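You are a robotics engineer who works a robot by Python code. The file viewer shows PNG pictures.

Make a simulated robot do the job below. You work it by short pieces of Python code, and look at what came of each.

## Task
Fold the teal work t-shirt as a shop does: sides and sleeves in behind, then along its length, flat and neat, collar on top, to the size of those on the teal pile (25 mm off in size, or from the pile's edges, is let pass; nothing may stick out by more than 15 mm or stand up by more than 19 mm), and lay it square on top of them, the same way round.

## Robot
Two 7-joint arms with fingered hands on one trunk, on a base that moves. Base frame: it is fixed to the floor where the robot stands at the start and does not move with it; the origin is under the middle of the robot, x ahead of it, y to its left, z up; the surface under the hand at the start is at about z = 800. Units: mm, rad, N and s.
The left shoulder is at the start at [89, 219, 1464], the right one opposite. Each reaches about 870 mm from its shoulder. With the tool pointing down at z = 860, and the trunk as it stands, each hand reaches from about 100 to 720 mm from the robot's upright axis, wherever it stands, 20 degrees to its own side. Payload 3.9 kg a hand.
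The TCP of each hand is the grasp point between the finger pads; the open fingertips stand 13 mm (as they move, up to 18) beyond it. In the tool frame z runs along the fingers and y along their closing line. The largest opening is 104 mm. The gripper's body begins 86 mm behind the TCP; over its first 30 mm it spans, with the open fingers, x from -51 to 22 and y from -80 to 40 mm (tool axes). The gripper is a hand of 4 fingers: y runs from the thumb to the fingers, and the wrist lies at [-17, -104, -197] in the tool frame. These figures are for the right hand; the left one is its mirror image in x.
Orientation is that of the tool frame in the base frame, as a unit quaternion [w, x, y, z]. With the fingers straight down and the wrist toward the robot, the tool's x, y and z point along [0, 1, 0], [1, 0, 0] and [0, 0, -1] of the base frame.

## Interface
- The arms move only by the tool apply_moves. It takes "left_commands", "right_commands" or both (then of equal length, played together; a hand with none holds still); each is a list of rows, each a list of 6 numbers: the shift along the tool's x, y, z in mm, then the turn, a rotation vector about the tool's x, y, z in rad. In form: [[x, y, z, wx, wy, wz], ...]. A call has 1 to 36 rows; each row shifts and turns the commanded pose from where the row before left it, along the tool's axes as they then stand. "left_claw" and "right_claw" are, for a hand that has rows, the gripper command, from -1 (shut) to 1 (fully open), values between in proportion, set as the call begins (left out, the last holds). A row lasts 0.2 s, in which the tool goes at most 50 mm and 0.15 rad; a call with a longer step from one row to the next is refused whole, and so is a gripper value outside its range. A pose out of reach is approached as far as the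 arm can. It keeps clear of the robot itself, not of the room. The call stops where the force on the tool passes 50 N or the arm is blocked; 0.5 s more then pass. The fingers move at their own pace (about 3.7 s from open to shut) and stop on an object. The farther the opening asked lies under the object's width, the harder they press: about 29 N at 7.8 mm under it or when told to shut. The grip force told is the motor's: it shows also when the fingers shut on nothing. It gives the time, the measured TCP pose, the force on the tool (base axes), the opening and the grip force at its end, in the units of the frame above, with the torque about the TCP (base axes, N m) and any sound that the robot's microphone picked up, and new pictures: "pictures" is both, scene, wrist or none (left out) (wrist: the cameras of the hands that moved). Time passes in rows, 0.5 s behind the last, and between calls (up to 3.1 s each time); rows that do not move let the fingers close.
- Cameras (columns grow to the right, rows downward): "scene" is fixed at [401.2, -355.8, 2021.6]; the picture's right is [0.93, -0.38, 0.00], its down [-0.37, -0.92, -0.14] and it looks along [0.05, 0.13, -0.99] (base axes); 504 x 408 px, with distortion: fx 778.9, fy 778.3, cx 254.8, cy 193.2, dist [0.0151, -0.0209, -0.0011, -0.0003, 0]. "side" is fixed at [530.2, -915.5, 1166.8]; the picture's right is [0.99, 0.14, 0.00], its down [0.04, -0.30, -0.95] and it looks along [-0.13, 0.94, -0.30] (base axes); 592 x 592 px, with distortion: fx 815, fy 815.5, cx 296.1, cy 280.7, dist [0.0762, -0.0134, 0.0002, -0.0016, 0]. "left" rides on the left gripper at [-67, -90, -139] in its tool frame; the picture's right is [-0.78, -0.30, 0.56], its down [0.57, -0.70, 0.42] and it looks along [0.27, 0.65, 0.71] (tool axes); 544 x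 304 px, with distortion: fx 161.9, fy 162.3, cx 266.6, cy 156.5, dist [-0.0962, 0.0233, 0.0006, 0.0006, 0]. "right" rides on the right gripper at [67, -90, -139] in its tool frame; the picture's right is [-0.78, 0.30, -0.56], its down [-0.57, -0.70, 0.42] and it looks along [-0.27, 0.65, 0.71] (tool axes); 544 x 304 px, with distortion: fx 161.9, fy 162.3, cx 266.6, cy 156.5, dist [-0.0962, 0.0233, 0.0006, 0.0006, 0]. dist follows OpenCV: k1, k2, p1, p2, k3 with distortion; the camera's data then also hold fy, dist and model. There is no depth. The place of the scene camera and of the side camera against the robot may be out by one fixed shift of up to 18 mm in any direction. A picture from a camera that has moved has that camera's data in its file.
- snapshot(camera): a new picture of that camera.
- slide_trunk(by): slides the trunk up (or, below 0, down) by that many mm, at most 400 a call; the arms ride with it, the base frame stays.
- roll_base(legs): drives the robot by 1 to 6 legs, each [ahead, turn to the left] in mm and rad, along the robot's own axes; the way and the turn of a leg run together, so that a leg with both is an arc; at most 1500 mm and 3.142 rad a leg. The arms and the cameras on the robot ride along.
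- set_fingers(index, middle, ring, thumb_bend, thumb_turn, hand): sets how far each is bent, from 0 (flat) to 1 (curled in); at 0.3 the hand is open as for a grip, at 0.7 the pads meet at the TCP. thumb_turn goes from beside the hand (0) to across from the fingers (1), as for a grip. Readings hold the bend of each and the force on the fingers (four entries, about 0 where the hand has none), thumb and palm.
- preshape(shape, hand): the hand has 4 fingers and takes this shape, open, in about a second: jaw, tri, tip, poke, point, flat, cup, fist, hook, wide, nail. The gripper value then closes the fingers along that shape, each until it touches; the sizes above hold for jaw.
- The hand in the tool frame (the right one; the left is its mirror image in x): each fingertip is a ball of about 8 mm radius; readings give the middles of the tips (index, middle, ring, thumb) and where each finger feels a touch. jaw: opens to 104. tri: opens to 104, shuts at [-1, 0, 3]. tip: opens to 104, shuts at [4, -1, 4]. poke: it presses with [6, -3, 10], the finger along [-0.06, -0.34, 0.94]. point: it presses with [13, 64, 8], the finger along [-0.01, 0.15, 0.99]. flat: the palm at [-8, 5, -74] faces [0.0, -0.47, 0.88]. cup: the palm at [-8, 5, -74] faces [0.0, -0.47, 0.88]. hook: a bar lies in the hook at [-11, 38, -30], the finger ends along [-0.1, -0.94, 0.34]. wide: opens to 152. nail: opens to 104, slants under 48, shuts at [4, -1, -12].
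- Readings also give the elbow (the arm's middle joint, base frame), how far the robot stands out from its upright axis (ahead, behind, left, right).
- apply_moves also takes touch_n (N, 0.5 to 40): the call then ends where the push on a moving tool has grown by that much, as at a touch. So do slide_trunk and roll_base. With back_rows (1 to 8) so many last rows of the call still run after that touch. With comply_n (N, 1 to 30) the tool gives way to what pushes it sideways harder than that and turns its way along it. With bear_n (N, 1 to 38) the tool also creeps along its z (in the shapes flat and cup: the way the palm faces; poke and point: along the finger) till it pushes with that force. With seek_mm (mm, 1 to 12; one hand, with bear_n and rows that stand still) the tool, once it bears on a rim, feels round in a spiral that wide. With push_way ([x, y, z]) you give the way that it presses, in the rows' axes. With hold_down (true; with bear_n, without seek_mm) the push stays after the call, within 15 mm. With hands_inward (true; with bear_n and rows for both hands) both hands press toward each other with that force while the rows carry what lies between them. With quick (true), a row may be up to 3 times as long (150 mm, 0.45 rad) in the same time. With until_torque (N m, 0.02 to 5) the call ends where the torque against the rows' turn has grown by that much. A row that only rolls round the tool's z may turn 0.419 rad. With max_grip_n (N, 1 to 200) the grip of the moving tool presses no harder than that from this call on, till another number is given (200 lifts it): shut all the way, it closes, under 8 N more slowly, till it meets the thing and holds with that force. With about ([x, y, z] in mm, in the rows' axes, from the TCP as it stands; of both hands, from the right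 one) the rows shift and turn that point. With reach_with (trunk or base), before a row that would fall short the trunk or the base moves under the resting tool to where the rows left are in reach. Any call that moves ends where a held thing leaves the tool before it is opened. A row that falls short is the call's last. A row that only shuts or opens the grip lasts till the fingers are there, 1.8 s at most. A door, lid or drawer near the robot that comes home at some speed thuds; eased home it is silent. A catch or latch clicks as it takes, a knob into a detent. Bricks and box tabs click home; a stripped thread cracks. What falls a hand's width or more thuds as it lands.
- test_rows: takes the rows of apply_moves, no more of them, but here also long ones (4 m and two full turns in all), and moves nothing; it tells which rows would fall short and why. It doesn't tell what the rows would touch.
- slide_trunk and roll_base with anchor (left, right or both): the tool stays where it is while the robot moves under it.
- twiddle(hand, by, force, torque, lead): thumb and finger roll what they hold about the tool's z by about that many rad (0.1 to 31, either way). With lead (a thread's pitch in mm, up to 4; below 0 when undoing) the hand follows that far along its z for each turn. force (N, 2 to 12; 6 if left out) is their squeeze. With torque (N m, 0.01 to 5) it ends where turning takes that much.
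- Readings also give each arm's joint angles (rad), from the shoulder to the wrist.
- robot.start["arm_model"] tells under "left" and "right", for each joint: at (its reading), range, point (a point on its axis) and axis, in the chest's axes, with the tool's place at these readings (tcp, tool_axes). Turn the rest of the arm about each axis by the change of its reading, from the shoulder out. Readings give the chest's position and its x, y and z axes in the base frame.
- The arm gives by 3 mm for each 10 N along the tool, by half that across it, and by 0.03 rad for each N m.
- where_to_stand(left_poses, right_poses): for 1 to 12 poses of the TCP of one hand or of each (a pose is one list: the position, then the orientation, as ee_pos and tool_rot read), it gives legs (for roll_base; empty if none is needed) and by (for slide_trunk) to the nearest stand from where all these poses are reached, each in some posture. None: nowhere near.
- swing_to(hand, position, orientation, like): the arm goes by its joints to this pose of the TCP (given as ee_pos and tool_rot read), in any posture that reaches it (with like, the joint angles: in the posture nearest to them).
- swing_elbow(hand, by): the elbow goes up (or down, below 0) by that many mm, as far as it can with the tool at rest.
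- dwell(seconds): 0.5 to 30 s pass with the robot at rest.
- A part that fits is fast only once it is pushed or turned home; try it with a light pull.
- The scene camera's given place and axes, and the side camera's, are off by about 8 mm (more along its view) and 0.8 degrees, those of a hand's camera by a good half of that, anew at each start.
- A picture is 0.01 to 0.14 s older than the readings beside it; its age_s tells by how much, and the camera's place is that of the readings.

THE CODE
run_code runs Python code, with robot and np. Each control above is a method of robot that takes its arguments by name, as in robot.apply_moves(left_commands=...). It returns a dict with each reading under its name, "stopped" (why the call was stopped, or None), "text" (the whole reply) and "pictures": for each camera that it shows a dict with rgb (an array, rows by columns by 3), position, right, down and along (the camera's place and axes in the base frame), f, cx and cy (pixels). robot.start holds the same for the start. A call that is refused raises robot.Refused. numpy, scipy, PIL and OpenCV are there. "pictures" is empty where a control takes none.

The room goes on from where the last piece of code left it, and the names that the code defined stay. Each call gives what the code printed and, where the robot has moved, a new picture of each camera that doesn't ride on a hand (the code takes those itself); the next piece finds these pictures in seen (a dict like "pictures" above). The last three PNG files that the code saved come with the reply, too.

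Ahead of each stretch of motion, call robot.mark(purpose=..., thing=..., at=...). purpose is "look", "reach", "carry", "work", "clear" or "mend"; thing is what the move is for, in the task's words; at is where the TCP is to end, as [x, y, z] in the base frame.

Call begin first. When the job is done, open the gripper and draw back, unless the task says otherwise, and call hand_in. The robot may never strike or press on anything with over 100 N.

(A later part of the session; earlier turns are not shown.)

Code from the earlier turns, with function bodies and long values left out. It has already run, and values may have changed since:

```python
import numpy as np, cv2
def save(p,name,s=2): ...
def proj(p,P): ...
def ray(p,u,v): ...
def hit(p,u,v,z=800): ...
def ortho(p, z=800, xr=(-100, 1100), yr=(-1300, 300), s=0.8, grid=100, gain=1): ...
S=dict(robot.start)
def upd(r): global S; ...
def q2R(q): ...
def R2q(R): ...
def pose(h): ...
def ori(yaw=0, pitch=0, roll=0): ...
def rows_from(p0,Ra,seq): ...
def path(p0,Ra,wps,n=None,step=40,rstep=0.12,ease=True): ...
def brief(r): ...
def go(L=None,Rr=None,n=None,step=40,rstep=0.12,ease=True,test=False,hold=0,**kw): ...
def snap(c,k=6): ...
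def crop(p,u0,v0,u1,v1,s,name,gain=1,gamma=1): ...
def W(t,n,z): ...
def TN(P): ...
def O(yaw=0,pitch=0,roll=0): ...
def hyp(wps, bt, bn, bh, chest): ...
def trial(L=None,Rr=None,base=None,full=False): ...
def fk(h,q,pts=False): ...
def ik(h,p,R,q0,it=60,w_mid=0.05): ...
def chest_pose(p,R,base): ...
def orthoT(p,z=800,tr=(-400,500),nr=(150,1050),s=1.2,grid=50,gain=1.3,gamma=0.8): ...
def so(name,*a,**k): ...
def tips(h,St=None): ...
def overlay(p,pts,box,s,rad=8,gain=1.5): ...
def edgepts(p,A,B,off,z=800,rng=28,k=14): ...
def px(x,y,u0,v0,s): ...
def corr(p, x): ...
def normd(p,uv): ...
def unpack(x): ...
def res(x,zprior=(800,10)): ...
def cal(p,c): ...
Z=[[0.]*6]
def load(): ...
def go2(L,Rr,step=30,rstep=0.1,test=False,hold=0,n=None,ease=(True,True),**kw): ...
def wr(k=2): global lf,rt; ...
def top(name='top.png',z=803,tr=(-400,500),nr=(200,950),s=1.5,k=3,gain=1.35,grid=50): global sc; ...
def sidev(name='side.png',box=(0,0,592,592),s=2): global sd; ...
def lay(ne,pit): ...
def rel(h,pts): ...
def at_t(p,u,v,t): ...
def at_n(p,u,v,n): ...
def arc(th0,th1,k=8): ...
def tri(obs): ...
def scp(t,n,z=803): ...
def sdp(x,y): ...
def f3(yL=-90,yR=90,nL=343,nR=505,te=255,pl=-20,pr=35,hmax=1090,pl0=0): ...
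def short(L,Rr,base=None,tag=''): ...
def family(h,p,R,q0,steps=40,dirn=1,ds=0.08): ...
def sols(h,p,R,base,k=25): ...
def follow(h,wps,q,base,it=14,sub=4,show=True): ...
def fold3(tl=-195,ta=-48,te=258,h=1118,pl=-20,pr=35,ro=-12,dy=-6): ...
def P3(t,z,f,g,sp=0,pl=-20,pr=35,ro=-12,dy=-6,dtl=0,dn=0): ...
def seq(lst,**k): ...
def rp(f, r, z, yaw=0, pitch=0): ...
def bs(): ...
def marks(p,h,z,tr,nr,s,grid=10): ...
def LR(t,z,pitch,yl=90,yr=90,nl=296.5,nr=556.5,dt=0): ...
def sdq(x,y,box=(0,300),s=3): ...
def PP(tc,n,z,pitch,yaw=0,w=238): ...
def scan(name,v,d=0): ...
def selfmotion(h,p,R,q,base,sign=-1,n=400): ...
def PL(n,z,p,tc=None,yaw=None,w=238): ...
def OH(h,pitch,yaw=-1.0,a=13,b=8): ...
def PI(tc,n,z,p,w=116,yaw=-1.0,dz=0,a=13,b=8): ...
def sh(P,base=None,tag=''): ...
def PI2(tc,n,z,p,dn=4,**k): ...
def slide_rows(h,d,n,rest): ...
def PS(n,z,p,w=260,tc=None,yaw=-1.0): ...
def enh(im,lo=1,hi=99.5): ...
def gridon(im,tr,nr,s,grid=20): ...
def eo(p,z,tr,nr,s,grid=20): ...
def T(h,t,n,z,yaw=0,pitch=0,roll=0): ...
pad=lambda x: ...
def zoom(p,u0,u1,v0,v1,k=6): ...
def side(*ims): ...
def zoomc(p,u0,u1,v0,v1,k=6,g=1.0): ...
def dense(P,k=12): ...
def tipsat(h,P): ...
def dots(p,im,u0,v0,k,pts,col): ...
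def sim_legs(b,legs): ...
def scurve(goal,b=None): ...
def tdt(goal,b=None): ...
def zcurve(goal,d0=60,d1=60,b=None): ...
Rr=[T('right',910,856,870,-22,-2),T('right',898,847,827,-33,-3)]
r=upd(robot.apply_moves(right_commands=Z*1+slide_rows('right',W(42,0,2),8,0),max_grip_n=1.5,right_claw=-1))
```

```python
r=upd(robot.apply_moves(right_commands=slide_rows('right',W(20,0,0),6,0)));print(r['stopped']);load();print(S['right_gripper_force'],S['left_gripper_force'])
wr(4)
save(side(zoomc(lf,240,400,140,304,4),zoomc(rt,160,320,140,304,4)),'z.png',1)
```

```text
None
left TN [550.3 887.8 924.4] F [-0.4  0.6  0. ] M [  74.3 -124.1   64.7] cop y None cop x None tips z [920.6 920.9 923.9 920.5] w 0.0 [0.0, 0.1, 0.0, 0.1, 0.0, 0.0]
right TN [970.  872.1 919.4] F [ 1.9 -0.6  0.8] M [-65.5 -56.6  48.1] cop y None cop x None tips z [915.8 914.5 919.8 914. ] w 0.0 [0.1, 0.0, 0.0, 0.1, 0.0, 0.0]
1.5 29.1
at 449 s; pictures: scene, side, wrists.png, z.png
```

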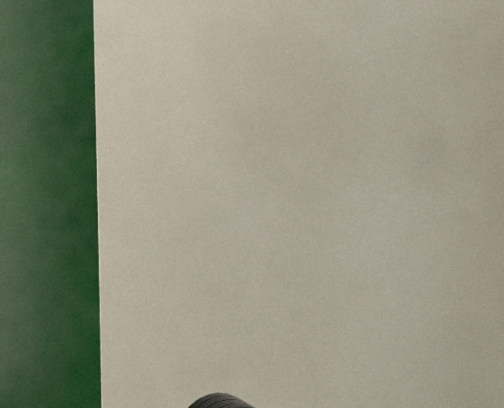

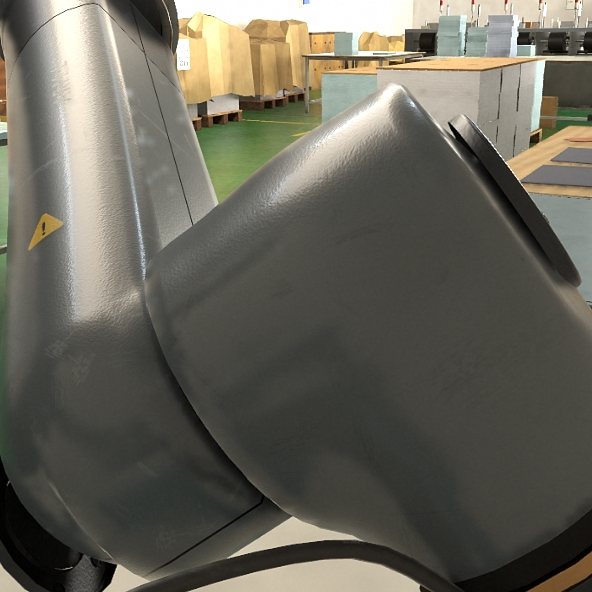

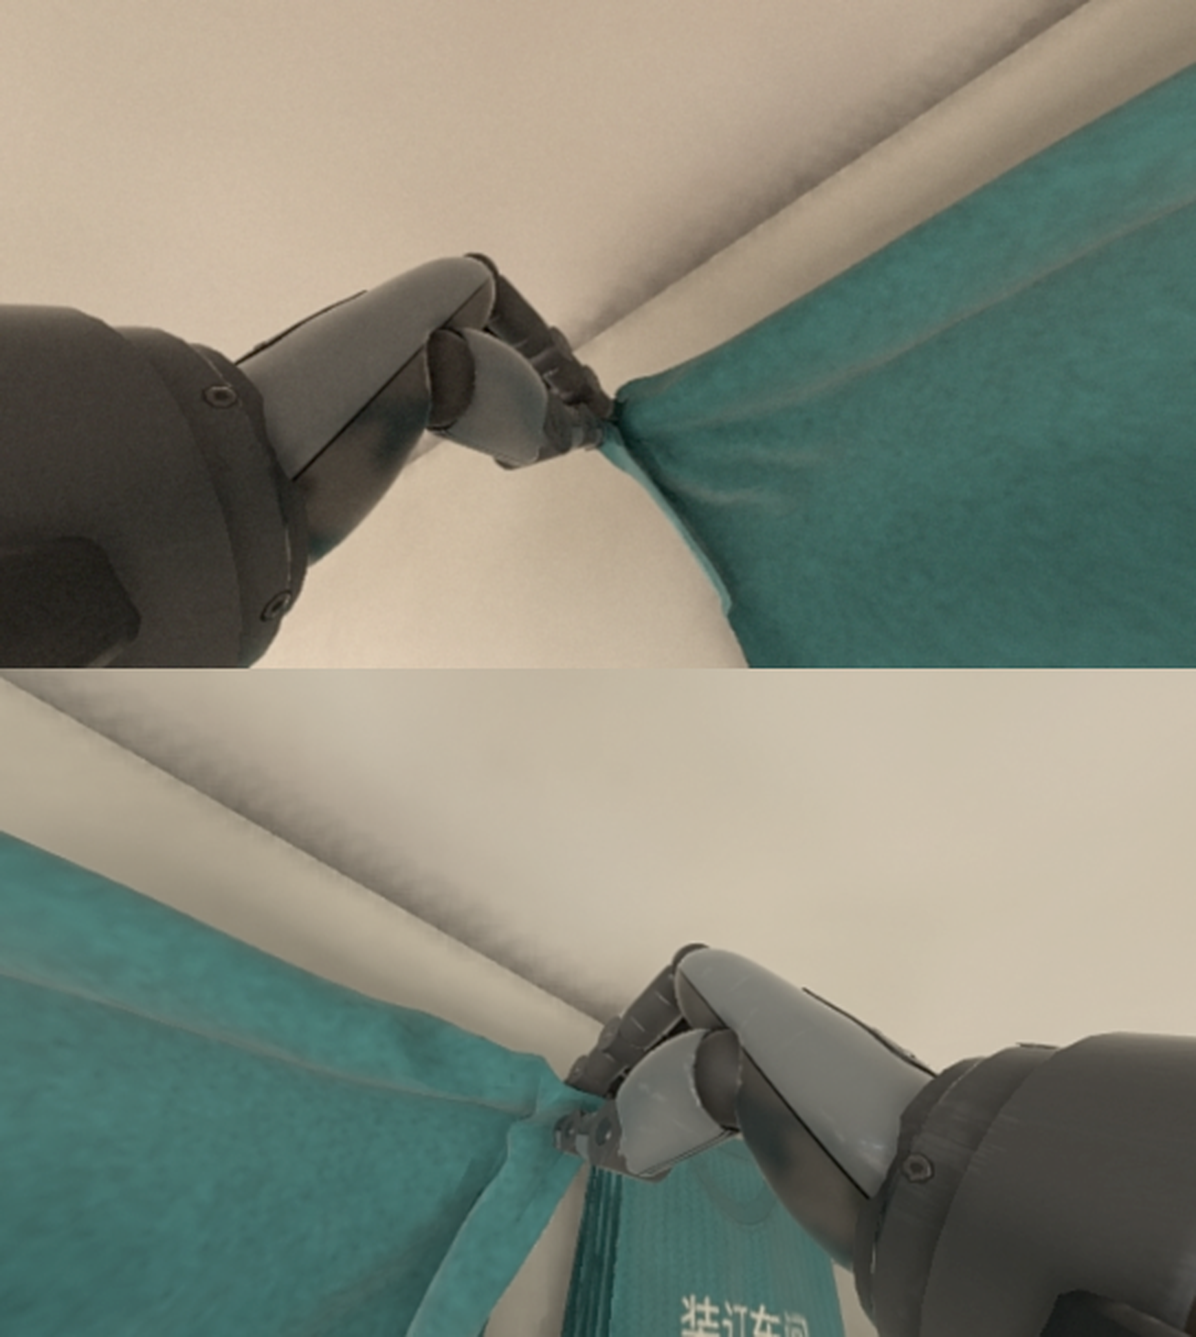

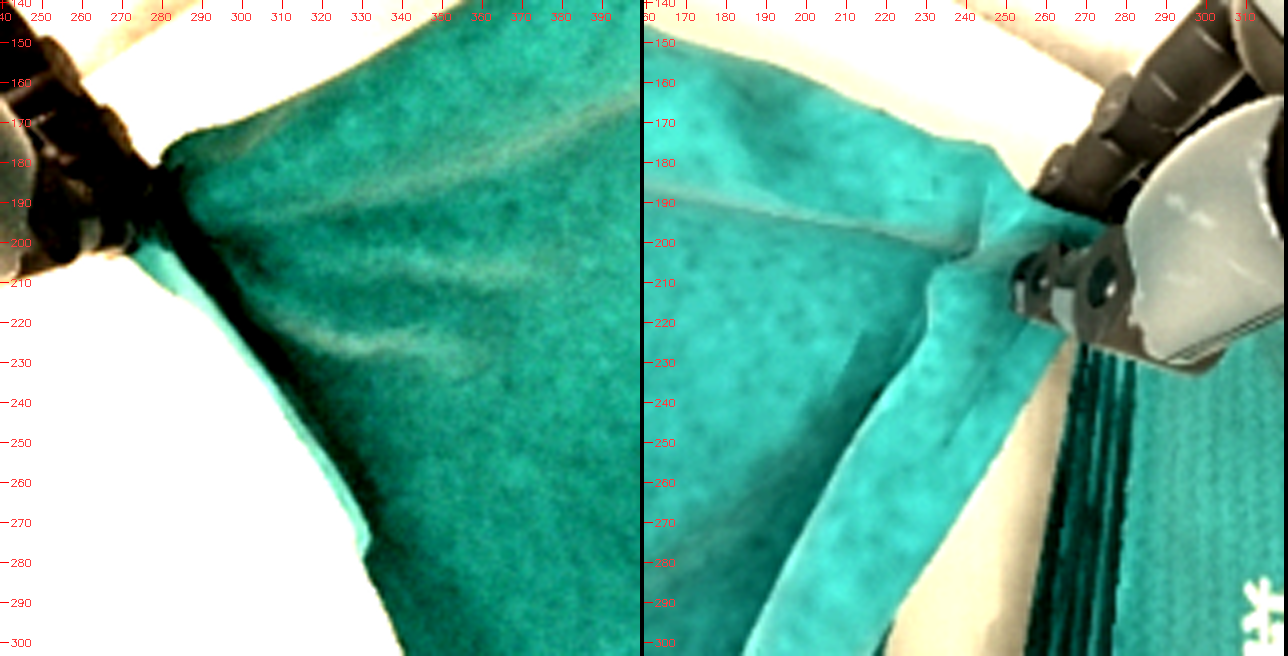

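```python
def PH(n,z,p,w=410,tc=768,yaw=-1.0):
    l,r_=PL(n,z,p,tc=tc,yaw=yaw,w=w);return l,r_
P=[PH(865,990,10,tc=762),PH(810,1110,28),PH(750,1200,42),PH(705,1250,50)]
r=go2([p[0] for p in P],[p[1] for p in P],step=35,test=True)
print(robot.test_rows(left_commands=Z)['text'][:300])
print([l for l in S['text'].split('\n') if 'trunk travel' in l or 'joint angles' in l] if 'text' in S else S.keys())
```

```text
13 left hand would fall short: row 11, 12, 13 (row 11: joint 1, 4 at its end (1 is at the shoulder); short by 24.0 mm and 0.052 rad; the last pose is in reach with the trunk moved by -50.0 mm; with reach_with the robot looks for a place from which the rows are in reach)
right hand would fall short: row 11, 12, 13 (row 11: the arm would meet the robot's body; short by 28.0 mm and 0.052 rad; the last pose is in reach with the trunk moved by -50.0 mm; with reach_with the robot looks for a place from which the rows are in reach)
every row is in reach
left fingertips at the last pose, as now bent (base frame): [[653.0, -822.0, 920.0], [661.0, -805.0, 921.0], [664.0, -787.0, 924.0], [647.0, -809.0, 921.0]]
['left_joint angles: [1.004, 1.183, -1.368, 1.756, 0.681, -0.803, 1.237]', 'right_joint angles: [1.122, 1.028, -1.489, 1.772, 0.606, -1.007, 1.531]', 'trunk travel left (down, up): [-701.0, 239.0]']
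at 449 s; pictures: scene, side
```

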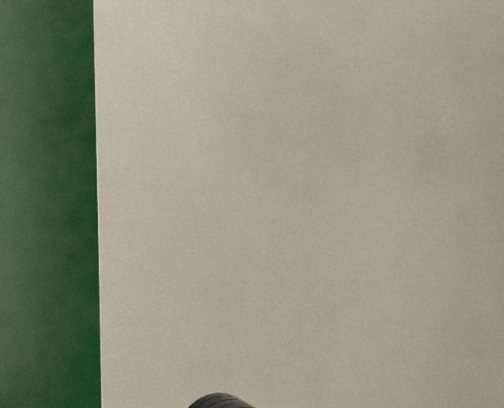

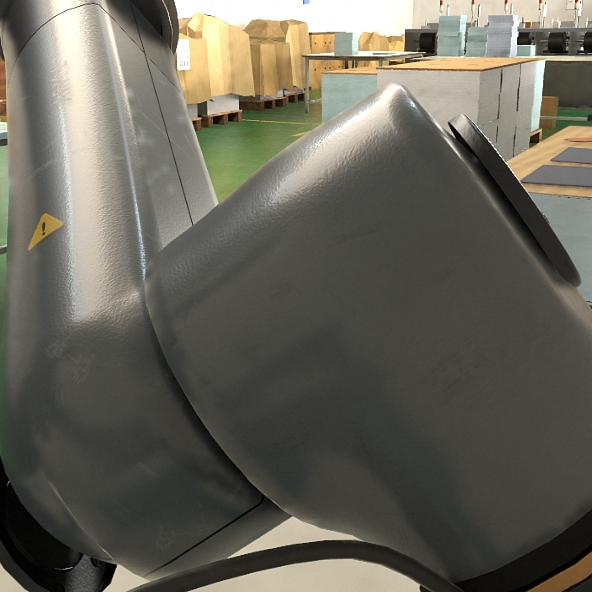

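```python
def PT(n,z,p,a=0,ro=0,w=410,tc=768,yaw=-1.0):
    y=np.radians(yaw)
    return (W(tc-w/2*np.cos(y),n-w/2*np.sin(y),z),O(yaw-a,p,-ro)),(W(tc+w/2*np.cos(y),n+w/2*np.sin(y),z),O(yaw+a,p,ro))
for n_,p_,a_,ro in [(790,25,0,0),(750,25,0,0),(750,20,20,0),(720,25,25,10),(750,35,25,0),(700,35,35,0),(830,35,0,0)]:
    P=[PT(865,990,8,tc=762),PT((865+n_)/2,1120,(8+p_)/2,a_/2,ro/2),PT(n_,1232,p_,a_,ro)]
    print(n_,p_,a_,ro,end=' ');r=go2([p[0] for p in P],[p[1] for p in P],step=35,test=True)
```

```text
790 25 0 0 12 every row is in reach
750 25 0 0 12 every row is in reach
750 20 20 0 12 every row is in reach
720 25 25 10 13 every row is in reach
750 35 25 0 12 every row is in reach
700 35 35 0 13 every row is in reach
830 35 0 0 12 every row is in reach
at 449 s; pictures: scene, side
```

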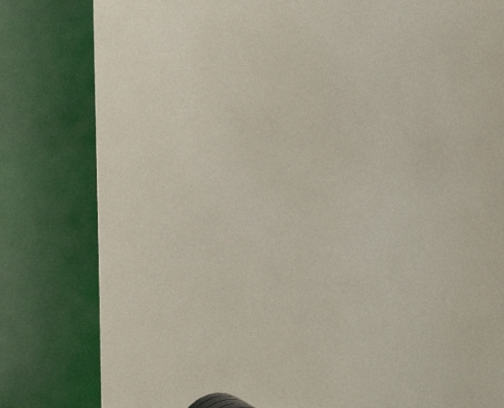

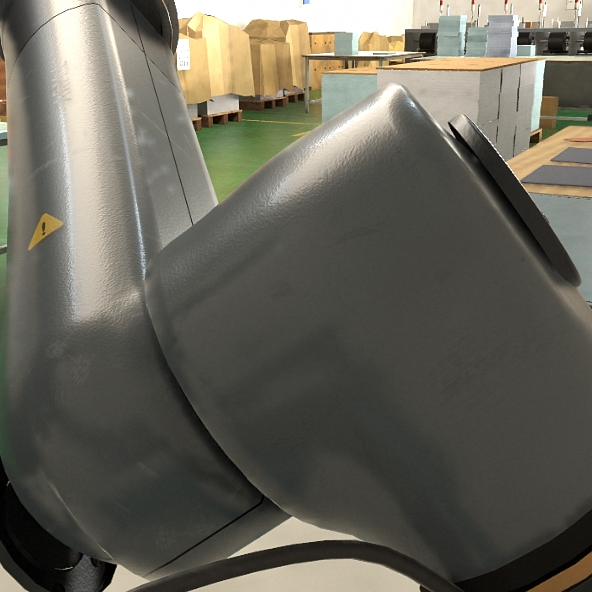

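```python
P=[PT(868,985,8,0,0,w=412,tc=762),PT(805,1115,15,10),PT(742,1232,22,20)]
robot.mark(purpose='mend',thing="teal work t-shirt: hang it by the hem so the pleats fall out",at=list(map(float,P[-1][1][0]+[0,0,236])))
r=go2([p[0] for p in P],[p[1] for p in P],step=32,test=True)
if 'every row' in r['text']:
    r=upd(robot.apply_moves(right_commands=slide_rows('right',W(-5,0,2),2,1),right_claw=-1,max_grip_n=200));print(r['stopped'],S['right_gripper_force'])
    r=go2([p[0] for p in P],[p[1] for p in P],step=32)
    print([l for l in S['text'].split('\n') if 'trunk travel' in l or 'joint angles' in l],S['right_gripper_force'])
wr(3)
```

```text
13 every row is in reach
None 29.3
rows 13 stopped None t 454.5
left TN [ 563.6  746.  1232.6] F [-0.1  0.8  0.6] M [  51.2 -149.6   80.6] cop y None cop x None tips z [1229.7 1230.7 1232.7 1225.9] w 0.0 [0.0, 0.0, 0.0, 0.0, 0.0, 0.0]
right TN [ 972.7  738.2 1232. ] F [1.8 0.5 1.5] M [ -10.2 -103.9   98.5] cop y -6.9 cop x 70.1 tips z [1229.3 1228.7 1232.5 1224. ] w 0.0 [0.0, 0.0, 0.0, 0.0, 0.1, 0.0]
['left_joint angles: [1.018, 2.117, -0.806, 2.51, 1.347, -0.511, 0.843]', 'right_joint angles: [0.606, 1.888, -0.319, 2.512, 1.168, -0.724, 1.016]', 'trunk travel left (down, up): [-701.0, 239.0]'] 28.8
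at 455 s; pictures: scene, side, wrists.png
```

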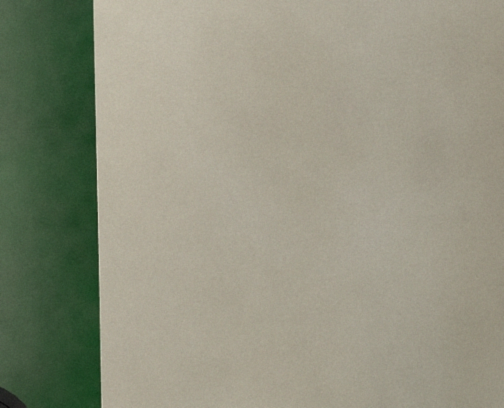

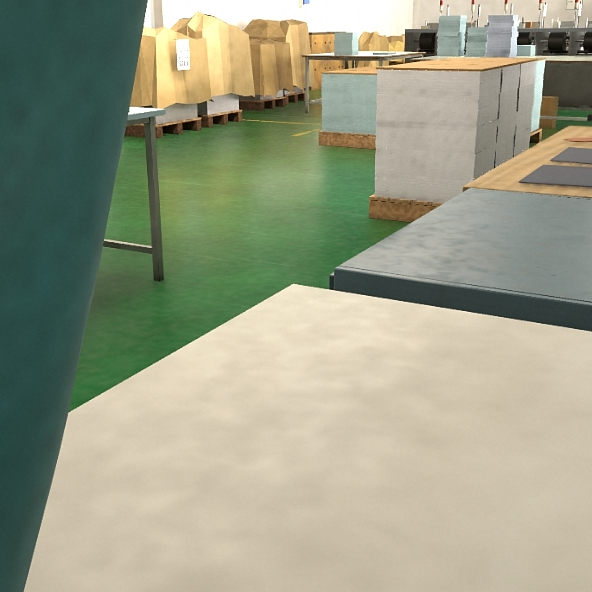

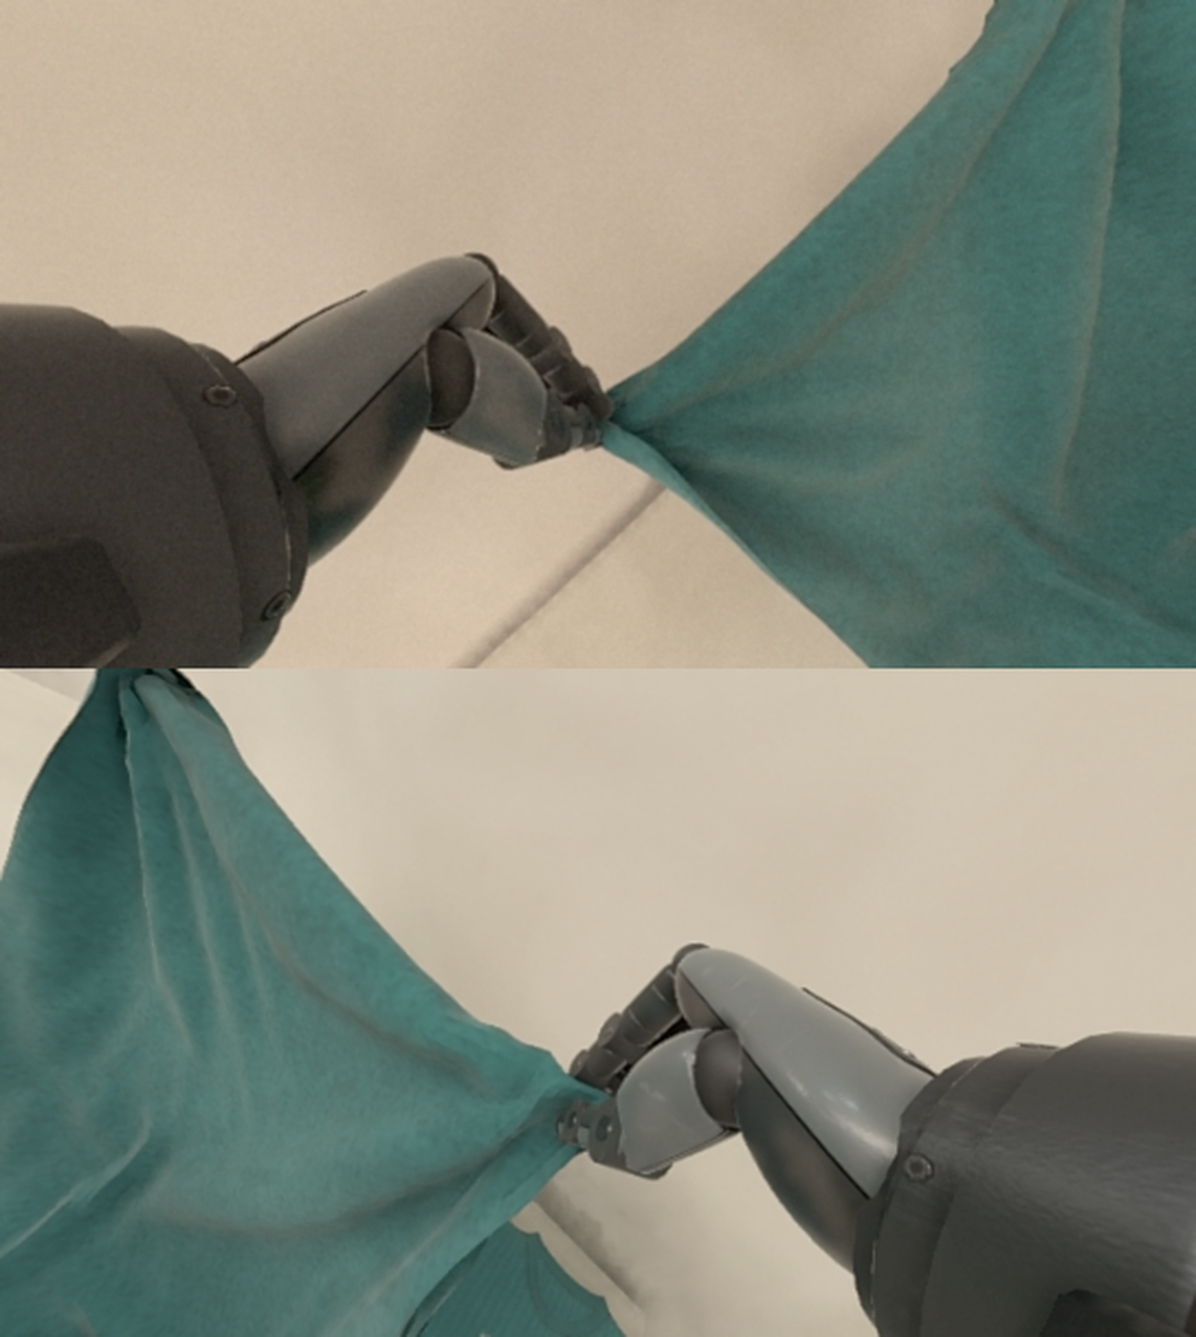

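```python
r=upd(robot.slide_trunk(by=235));print(r['stopped']);bs();load()
wr(3)
# laying path as it would be from the stand further back
G=(779,-222,-0.8,1483)
P=[PT(300,1440,22,20),PT(350,1400,20,15),PT(420,1350,18,10),PT(490,1295,16,5)]
sh(P,G,'out')
```

```text
None
base t,n [785.4 224.3] heading -0.8 chest 1483.4
left TN [ 563.7  745.2 1467. ] F [-0.1  0.5  0.5] M [  49.9 -132.9   76.5] cop y None cop x None tips z [1464.1 1465.1 1467.1 1460.3] w 0.0 [0.0, 0.1, 0.0, 0.0, 0.0, 0.1]
right TN [ 973.1  737.4 1465.9] F [1.5 0.4 0.9] M [ 20.  -74.2  78.1] cop y None cop x None tips z [1463.2 1462.6 1466.5 1457.9] w 0.0 [0.1, 0.0, 0.0, 0.0, 0.1, 0.0]
out (779, -222, -0.8, 1483) every row is in reach
at 462 s; pictures: scene, side, wrists.png
```

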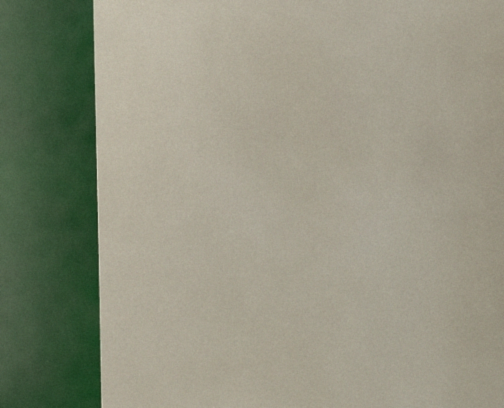

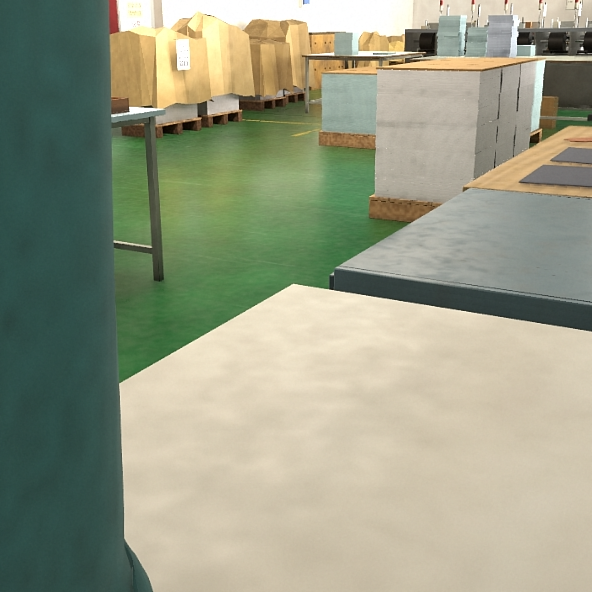

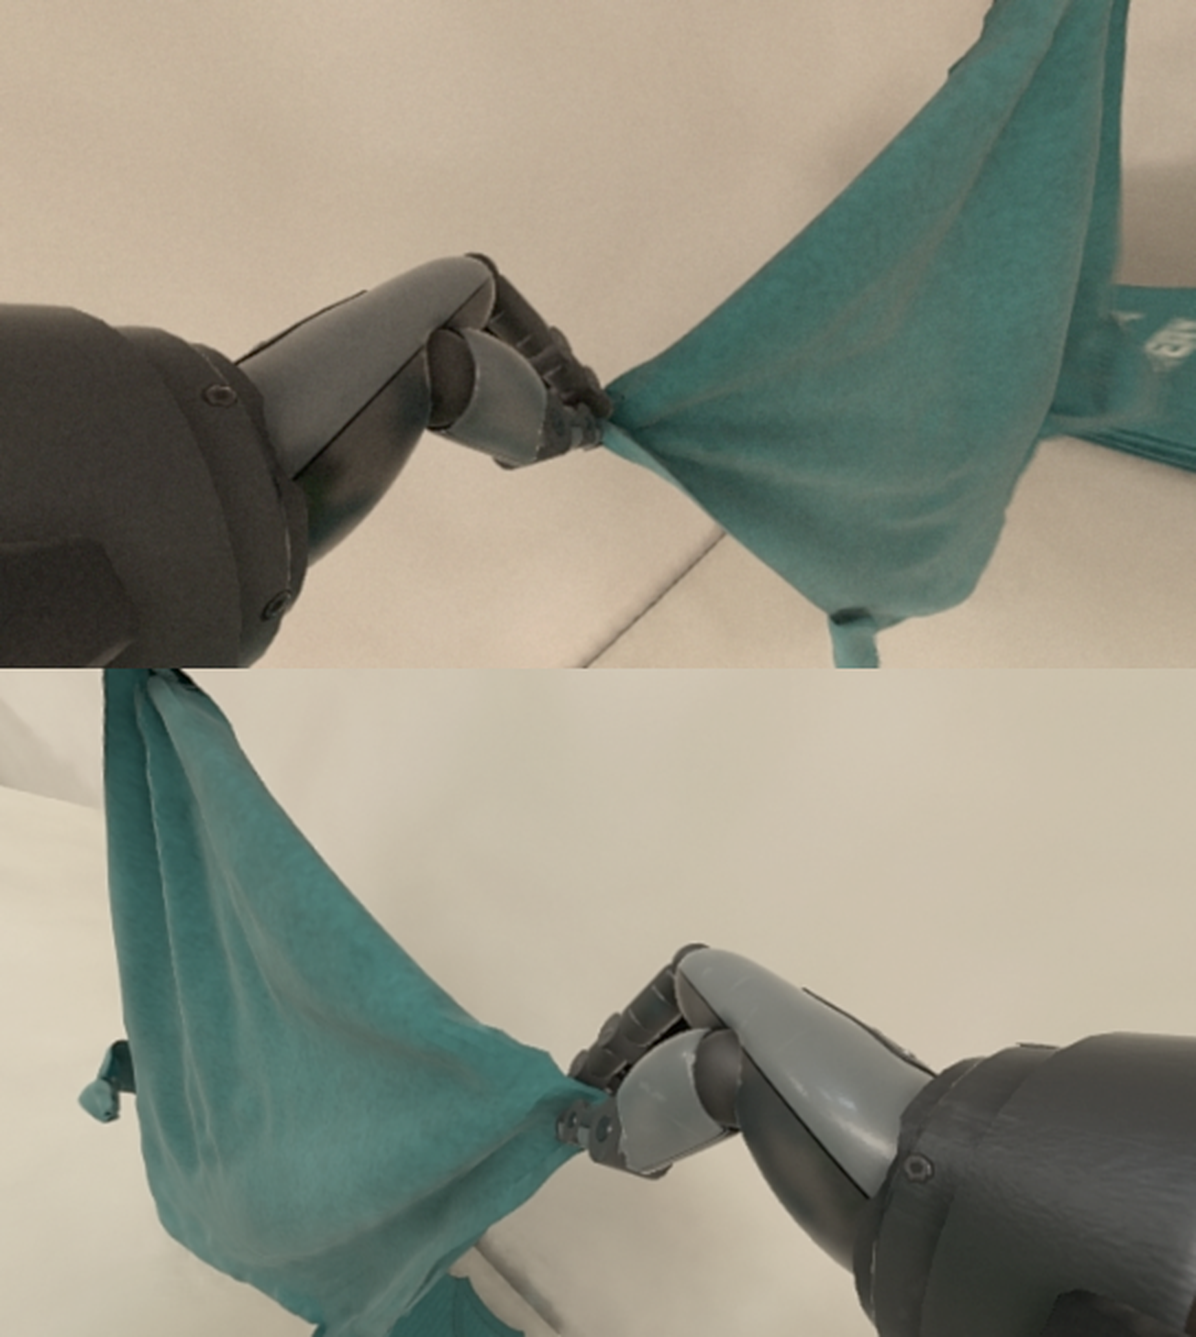

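```python
wr(10)
save(side(zoomc(lf,350,490,210,304,5),zoomc(rt,25,205,150,304,4)),'z.png',1)
sdq=snap('side',1)
print(TN(lf['position']),TN(rt['position']))
for nm,X in [('L under',W(535,745,1085)),('L shoulder',W(578,745,870)),('neck',W(770,742,825)),('R shoulder',W(970,738,870)),('R under',W(1010,738,1085))]:
    print(nm,proj(lf,X).round(),proj(rt,X).round())
```

```text
[ 576.4  594.8 1566.7] [ 952.1  588.  1569.8]
L under [361. 290.] [ 47. 152.]
L shoulder [394. 296.] [ 57. 208.]
neck [436. 253.] [ 95. 260.]
R shoulder [476. 201.] [140. 305.]
R under [486. 144.] [174. 298.]
at 462 s; pictures: wrists.png, z.png
```

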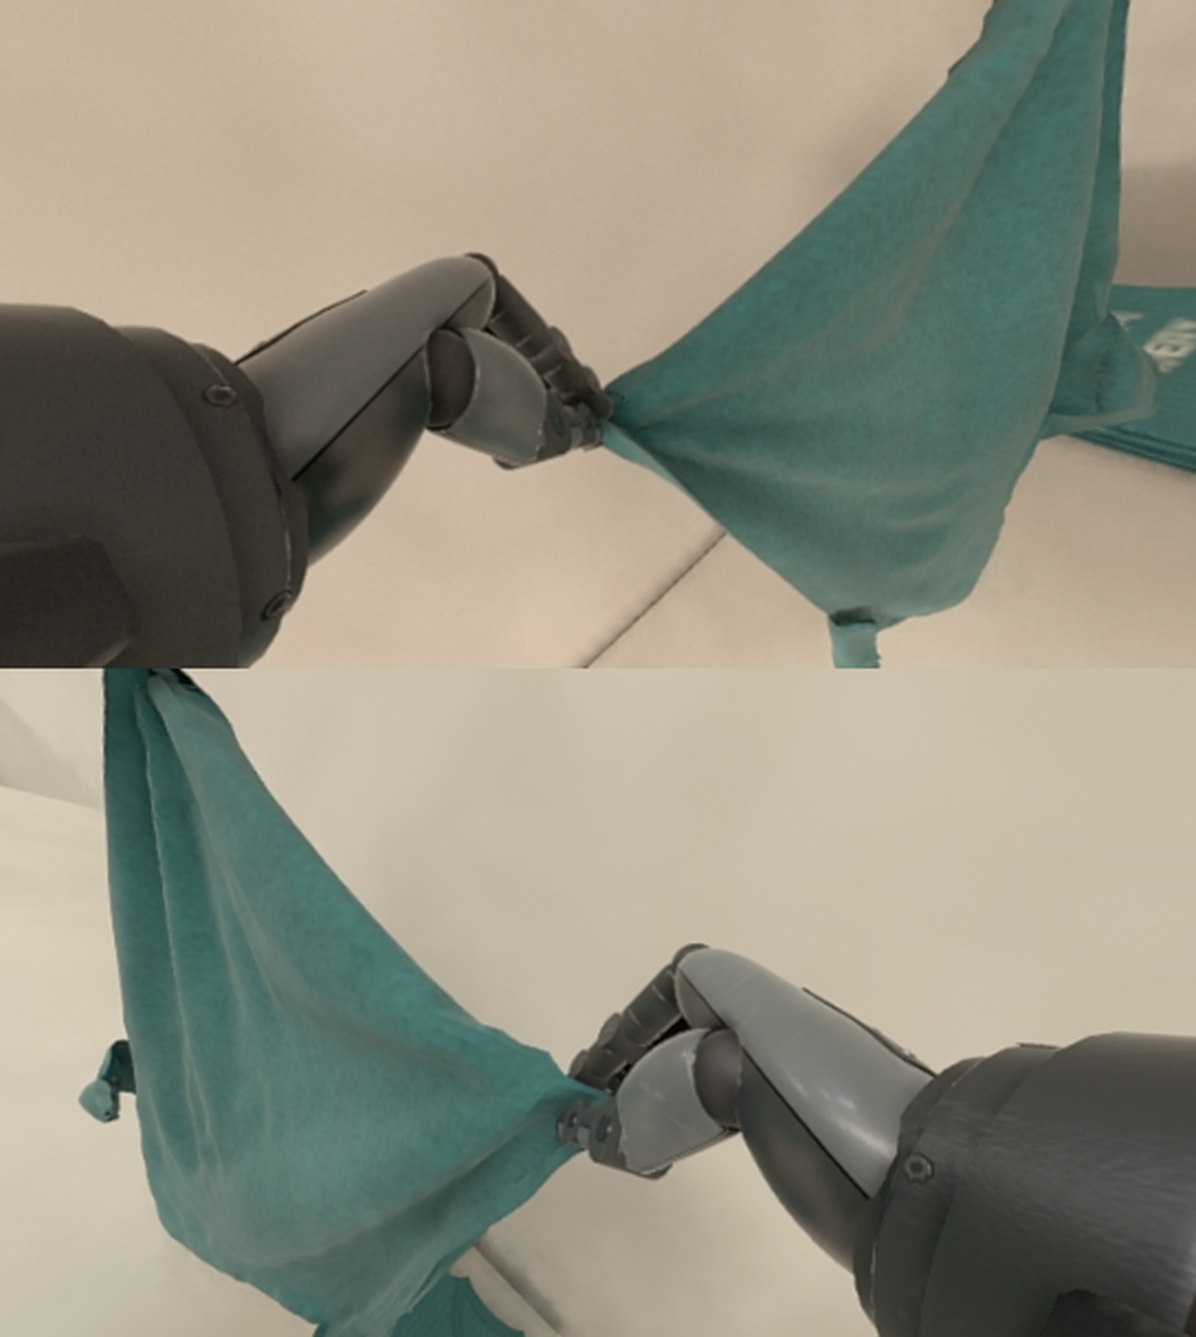

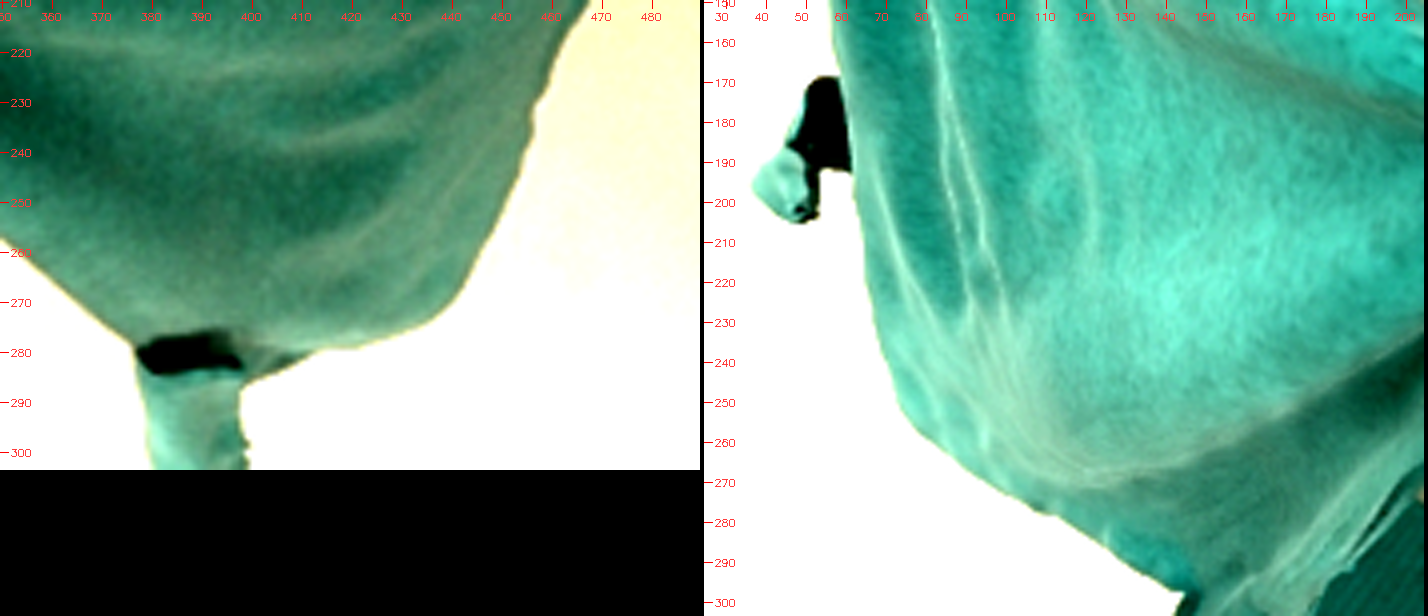

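```python
robot.mark(purpose='mend',thing="teal work t-shirt: lay it out flat, collar first",at=list(map(float,W(972,935,828))))
r=upd(robot.roll_base(legs=[[-447,0]]));print(r['stopped']);bs();load()
wr(3)
P=[PT(304,1432,22,20,w=412),PT(360,1385,21,16,w=412),PT(435,1322,19,10,w=412),PT(520,1248,18,5,w=412)]
r=go2([p[0] for p in P],[p[1] for p in P],step=24,test=True)
```

```text
None
base t,n [ 776.2 -215.3] heading -1.2 chest 1483.3
left TN [ 557.4  308.  1466.4] F [0.  0.6 0.7] M [  42.6 -140.2   73.6] cop y None cop x None tips z [1463.5 1464.5 1466.6 1459.7] w 0.0 [0.0, 0.1, 0.0, 0.0, 0.1, 0.0]
right TN [ 966.5  299.1 1465.4] F [1.4 0.6 1.5] M [ -0.2 -53.7  54. ] cop y -0.1 cop x 35.4 tips z [1462.7 1462.1 1465.9 1457.5] w 0.0 [0.1, 0.1, 0.0, 0.0, 0.0, 0.0]
16 every row is in reach
at 470 s; pictures: scene, side, wrists.png
```

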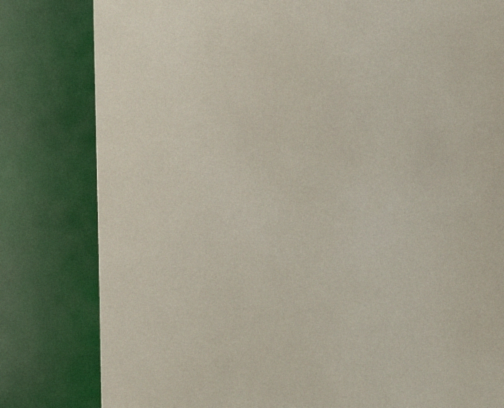

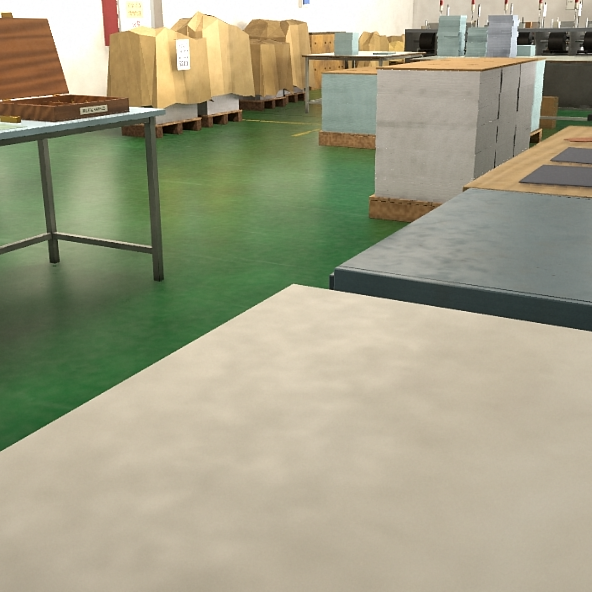

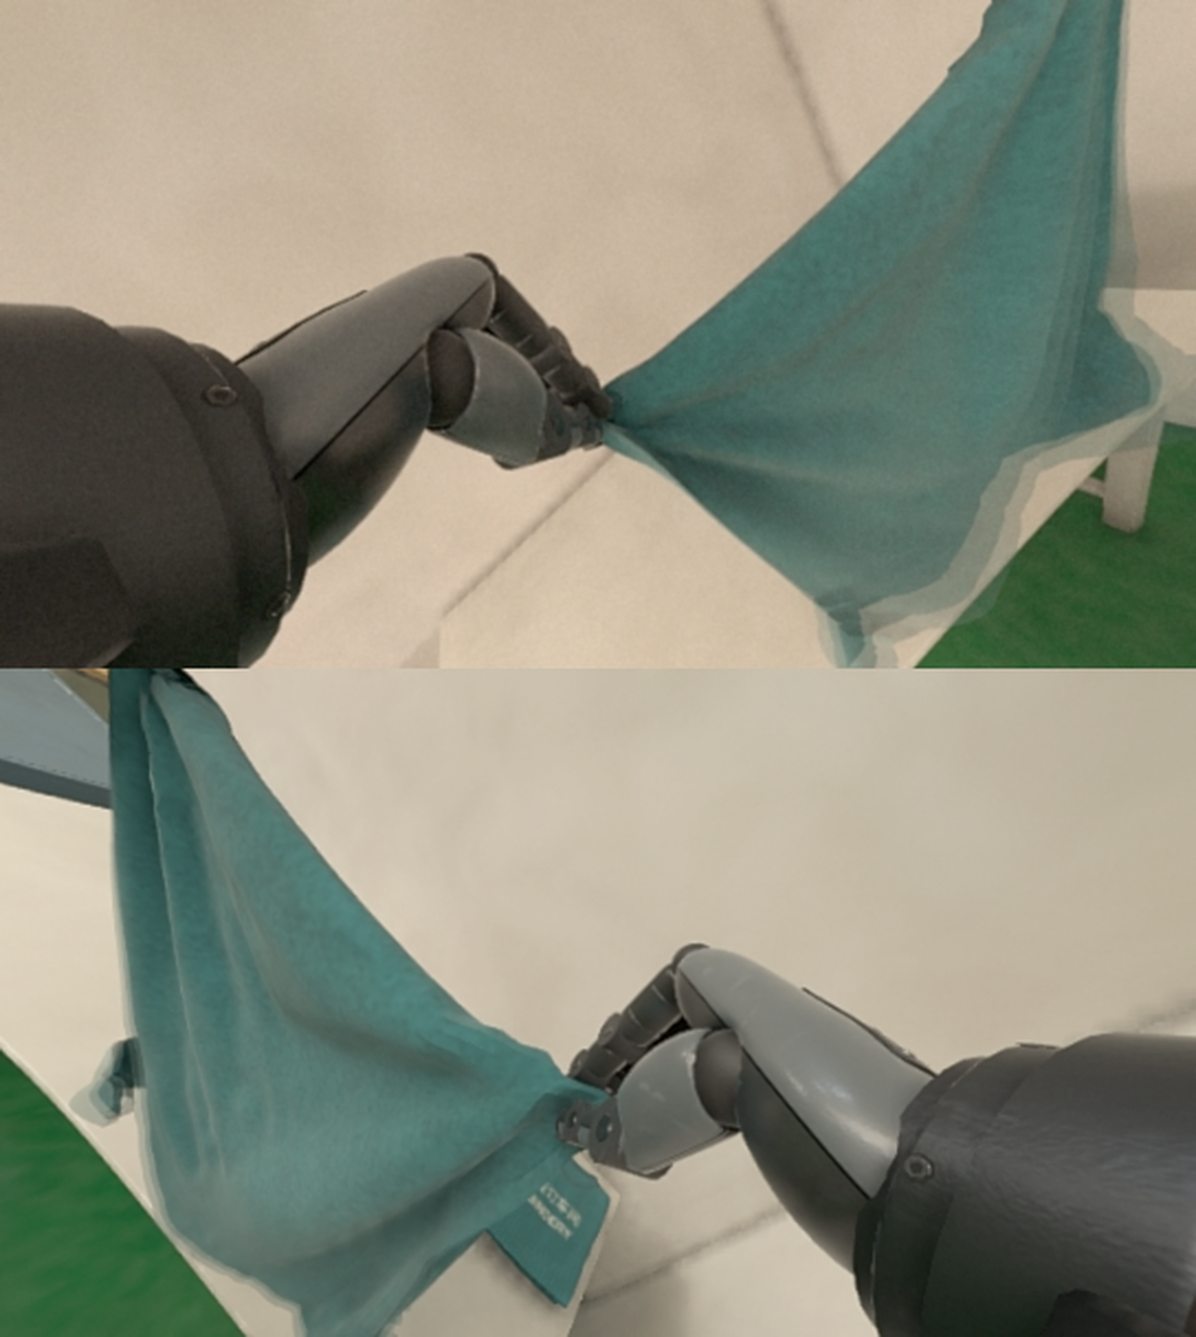

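```python
wr(6)
a=orthoT(lf,825,(450,1150),(200,600),1.4,grid=50);b=orthoT(rt,825,(450,1150),(200,600),1.4,grid=50)
save(np.vstack([a,b]),'o.png',1)
```

```text
at 470 s; pictures: wrists.png, o.png
```

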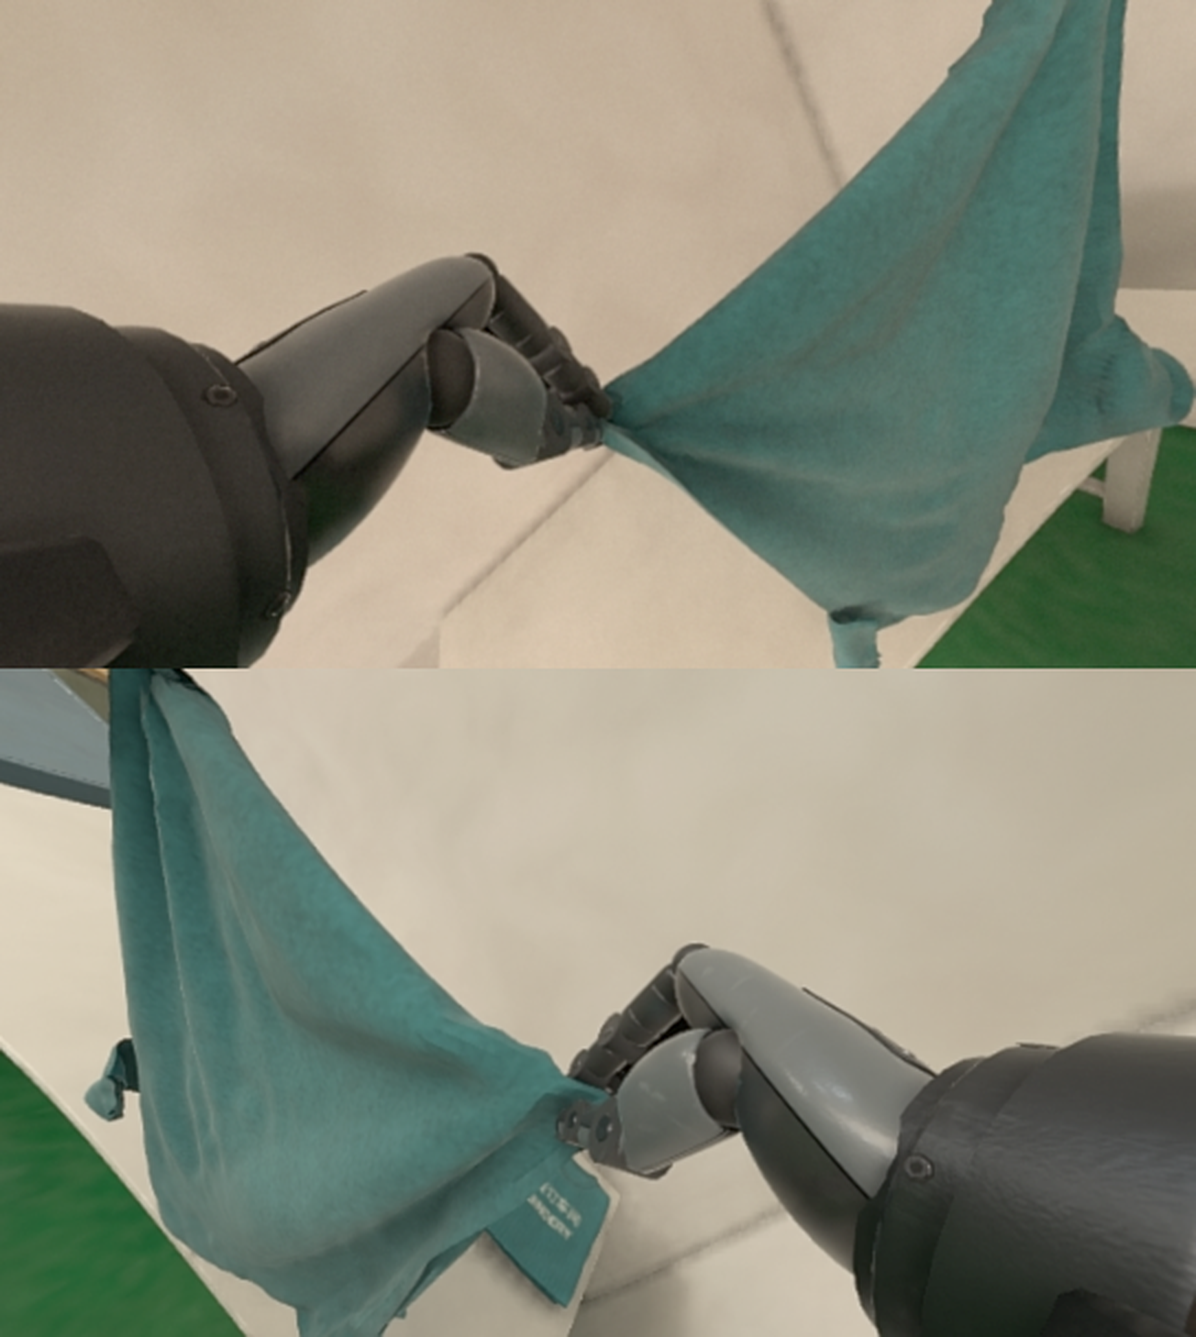

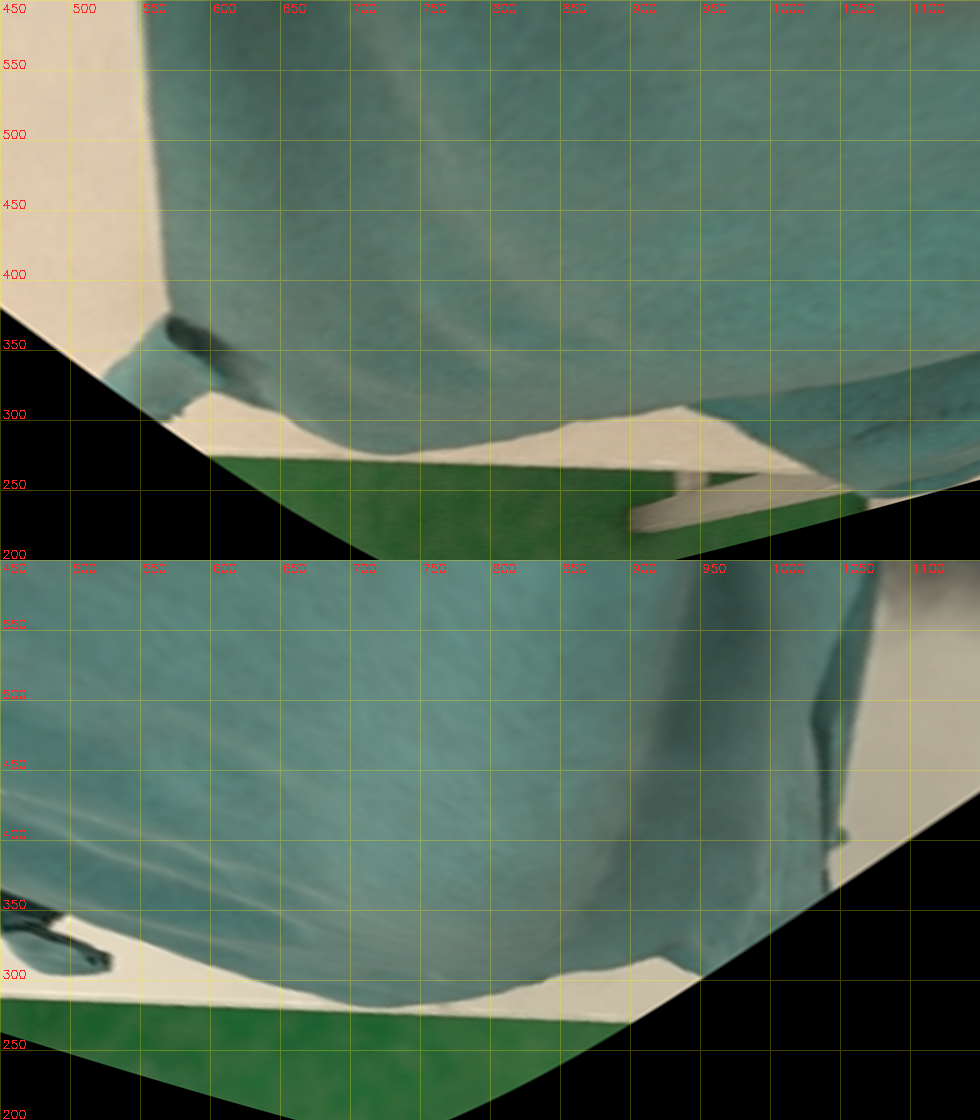

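```python
P=[PT(312,1438,22,20,w=412,tc=764),PT(365,1388,21,16,w=413,tc=765),PT(442,1322,19,10,w=414,tc=766),PT(525,1250,18,5,w=414,tc=767)]
r=go2([p[0] for p in P],[p[1] for p in P],step=22,test=True)
if 'every row' in r['text']:
    r=go2([p[0] for p in P],[p[1] for p in P],step=22)
    print([l for l in S['text'].split('\n') if 'joint angles' in l])
wr(3)
P=[PT(640,1138,14,2,w=414),PT(765,1018,10,0,w=414)]
sh(P,(781,35,-1.2,1483),'C')
sh([PT(525,1250,18,5,w=414,tc=767)],(781,35,-1.2,1483),'B')
```

```text
17 every row is in reach
rows 17 stopped None t 474.1
left TN [ 559.4  526.3 1251.1] F [-0.3  0.6  0.4] M [  73.6 -155.3   75.2] cop y None cop x None tips z [1248.1 1248.9 1251.1 1244.9] w 0.0 [0.1, 0.0, 0.0, 0.0, 0.1, 0.0]
right TN [ 974.   518.2 1251.6] F [2.1 0.1 0.9] M [ -24.1 -116.7   77.5] cop y None cop x None tips z [1248.7 1248.  1252.1 1244.4] w 0.0 [0.0, 0.0, 0.1, 0.1, 0.0, 0.1]
['left_joint angles: [0.883, 1.059, -1.021, 1.625, 0.527, -0.738, 1.035]', 'right_joint angles: [0.843, 0.885, -0.909, 1.607, 0.445, -0.867, 0.981]']
C (781, 35, -1.2, 1483) every row is in reach
B (781, 35, -1.2, 1483) every row is in reach
at 475 s; pictures: scene, side, wrists.png
```

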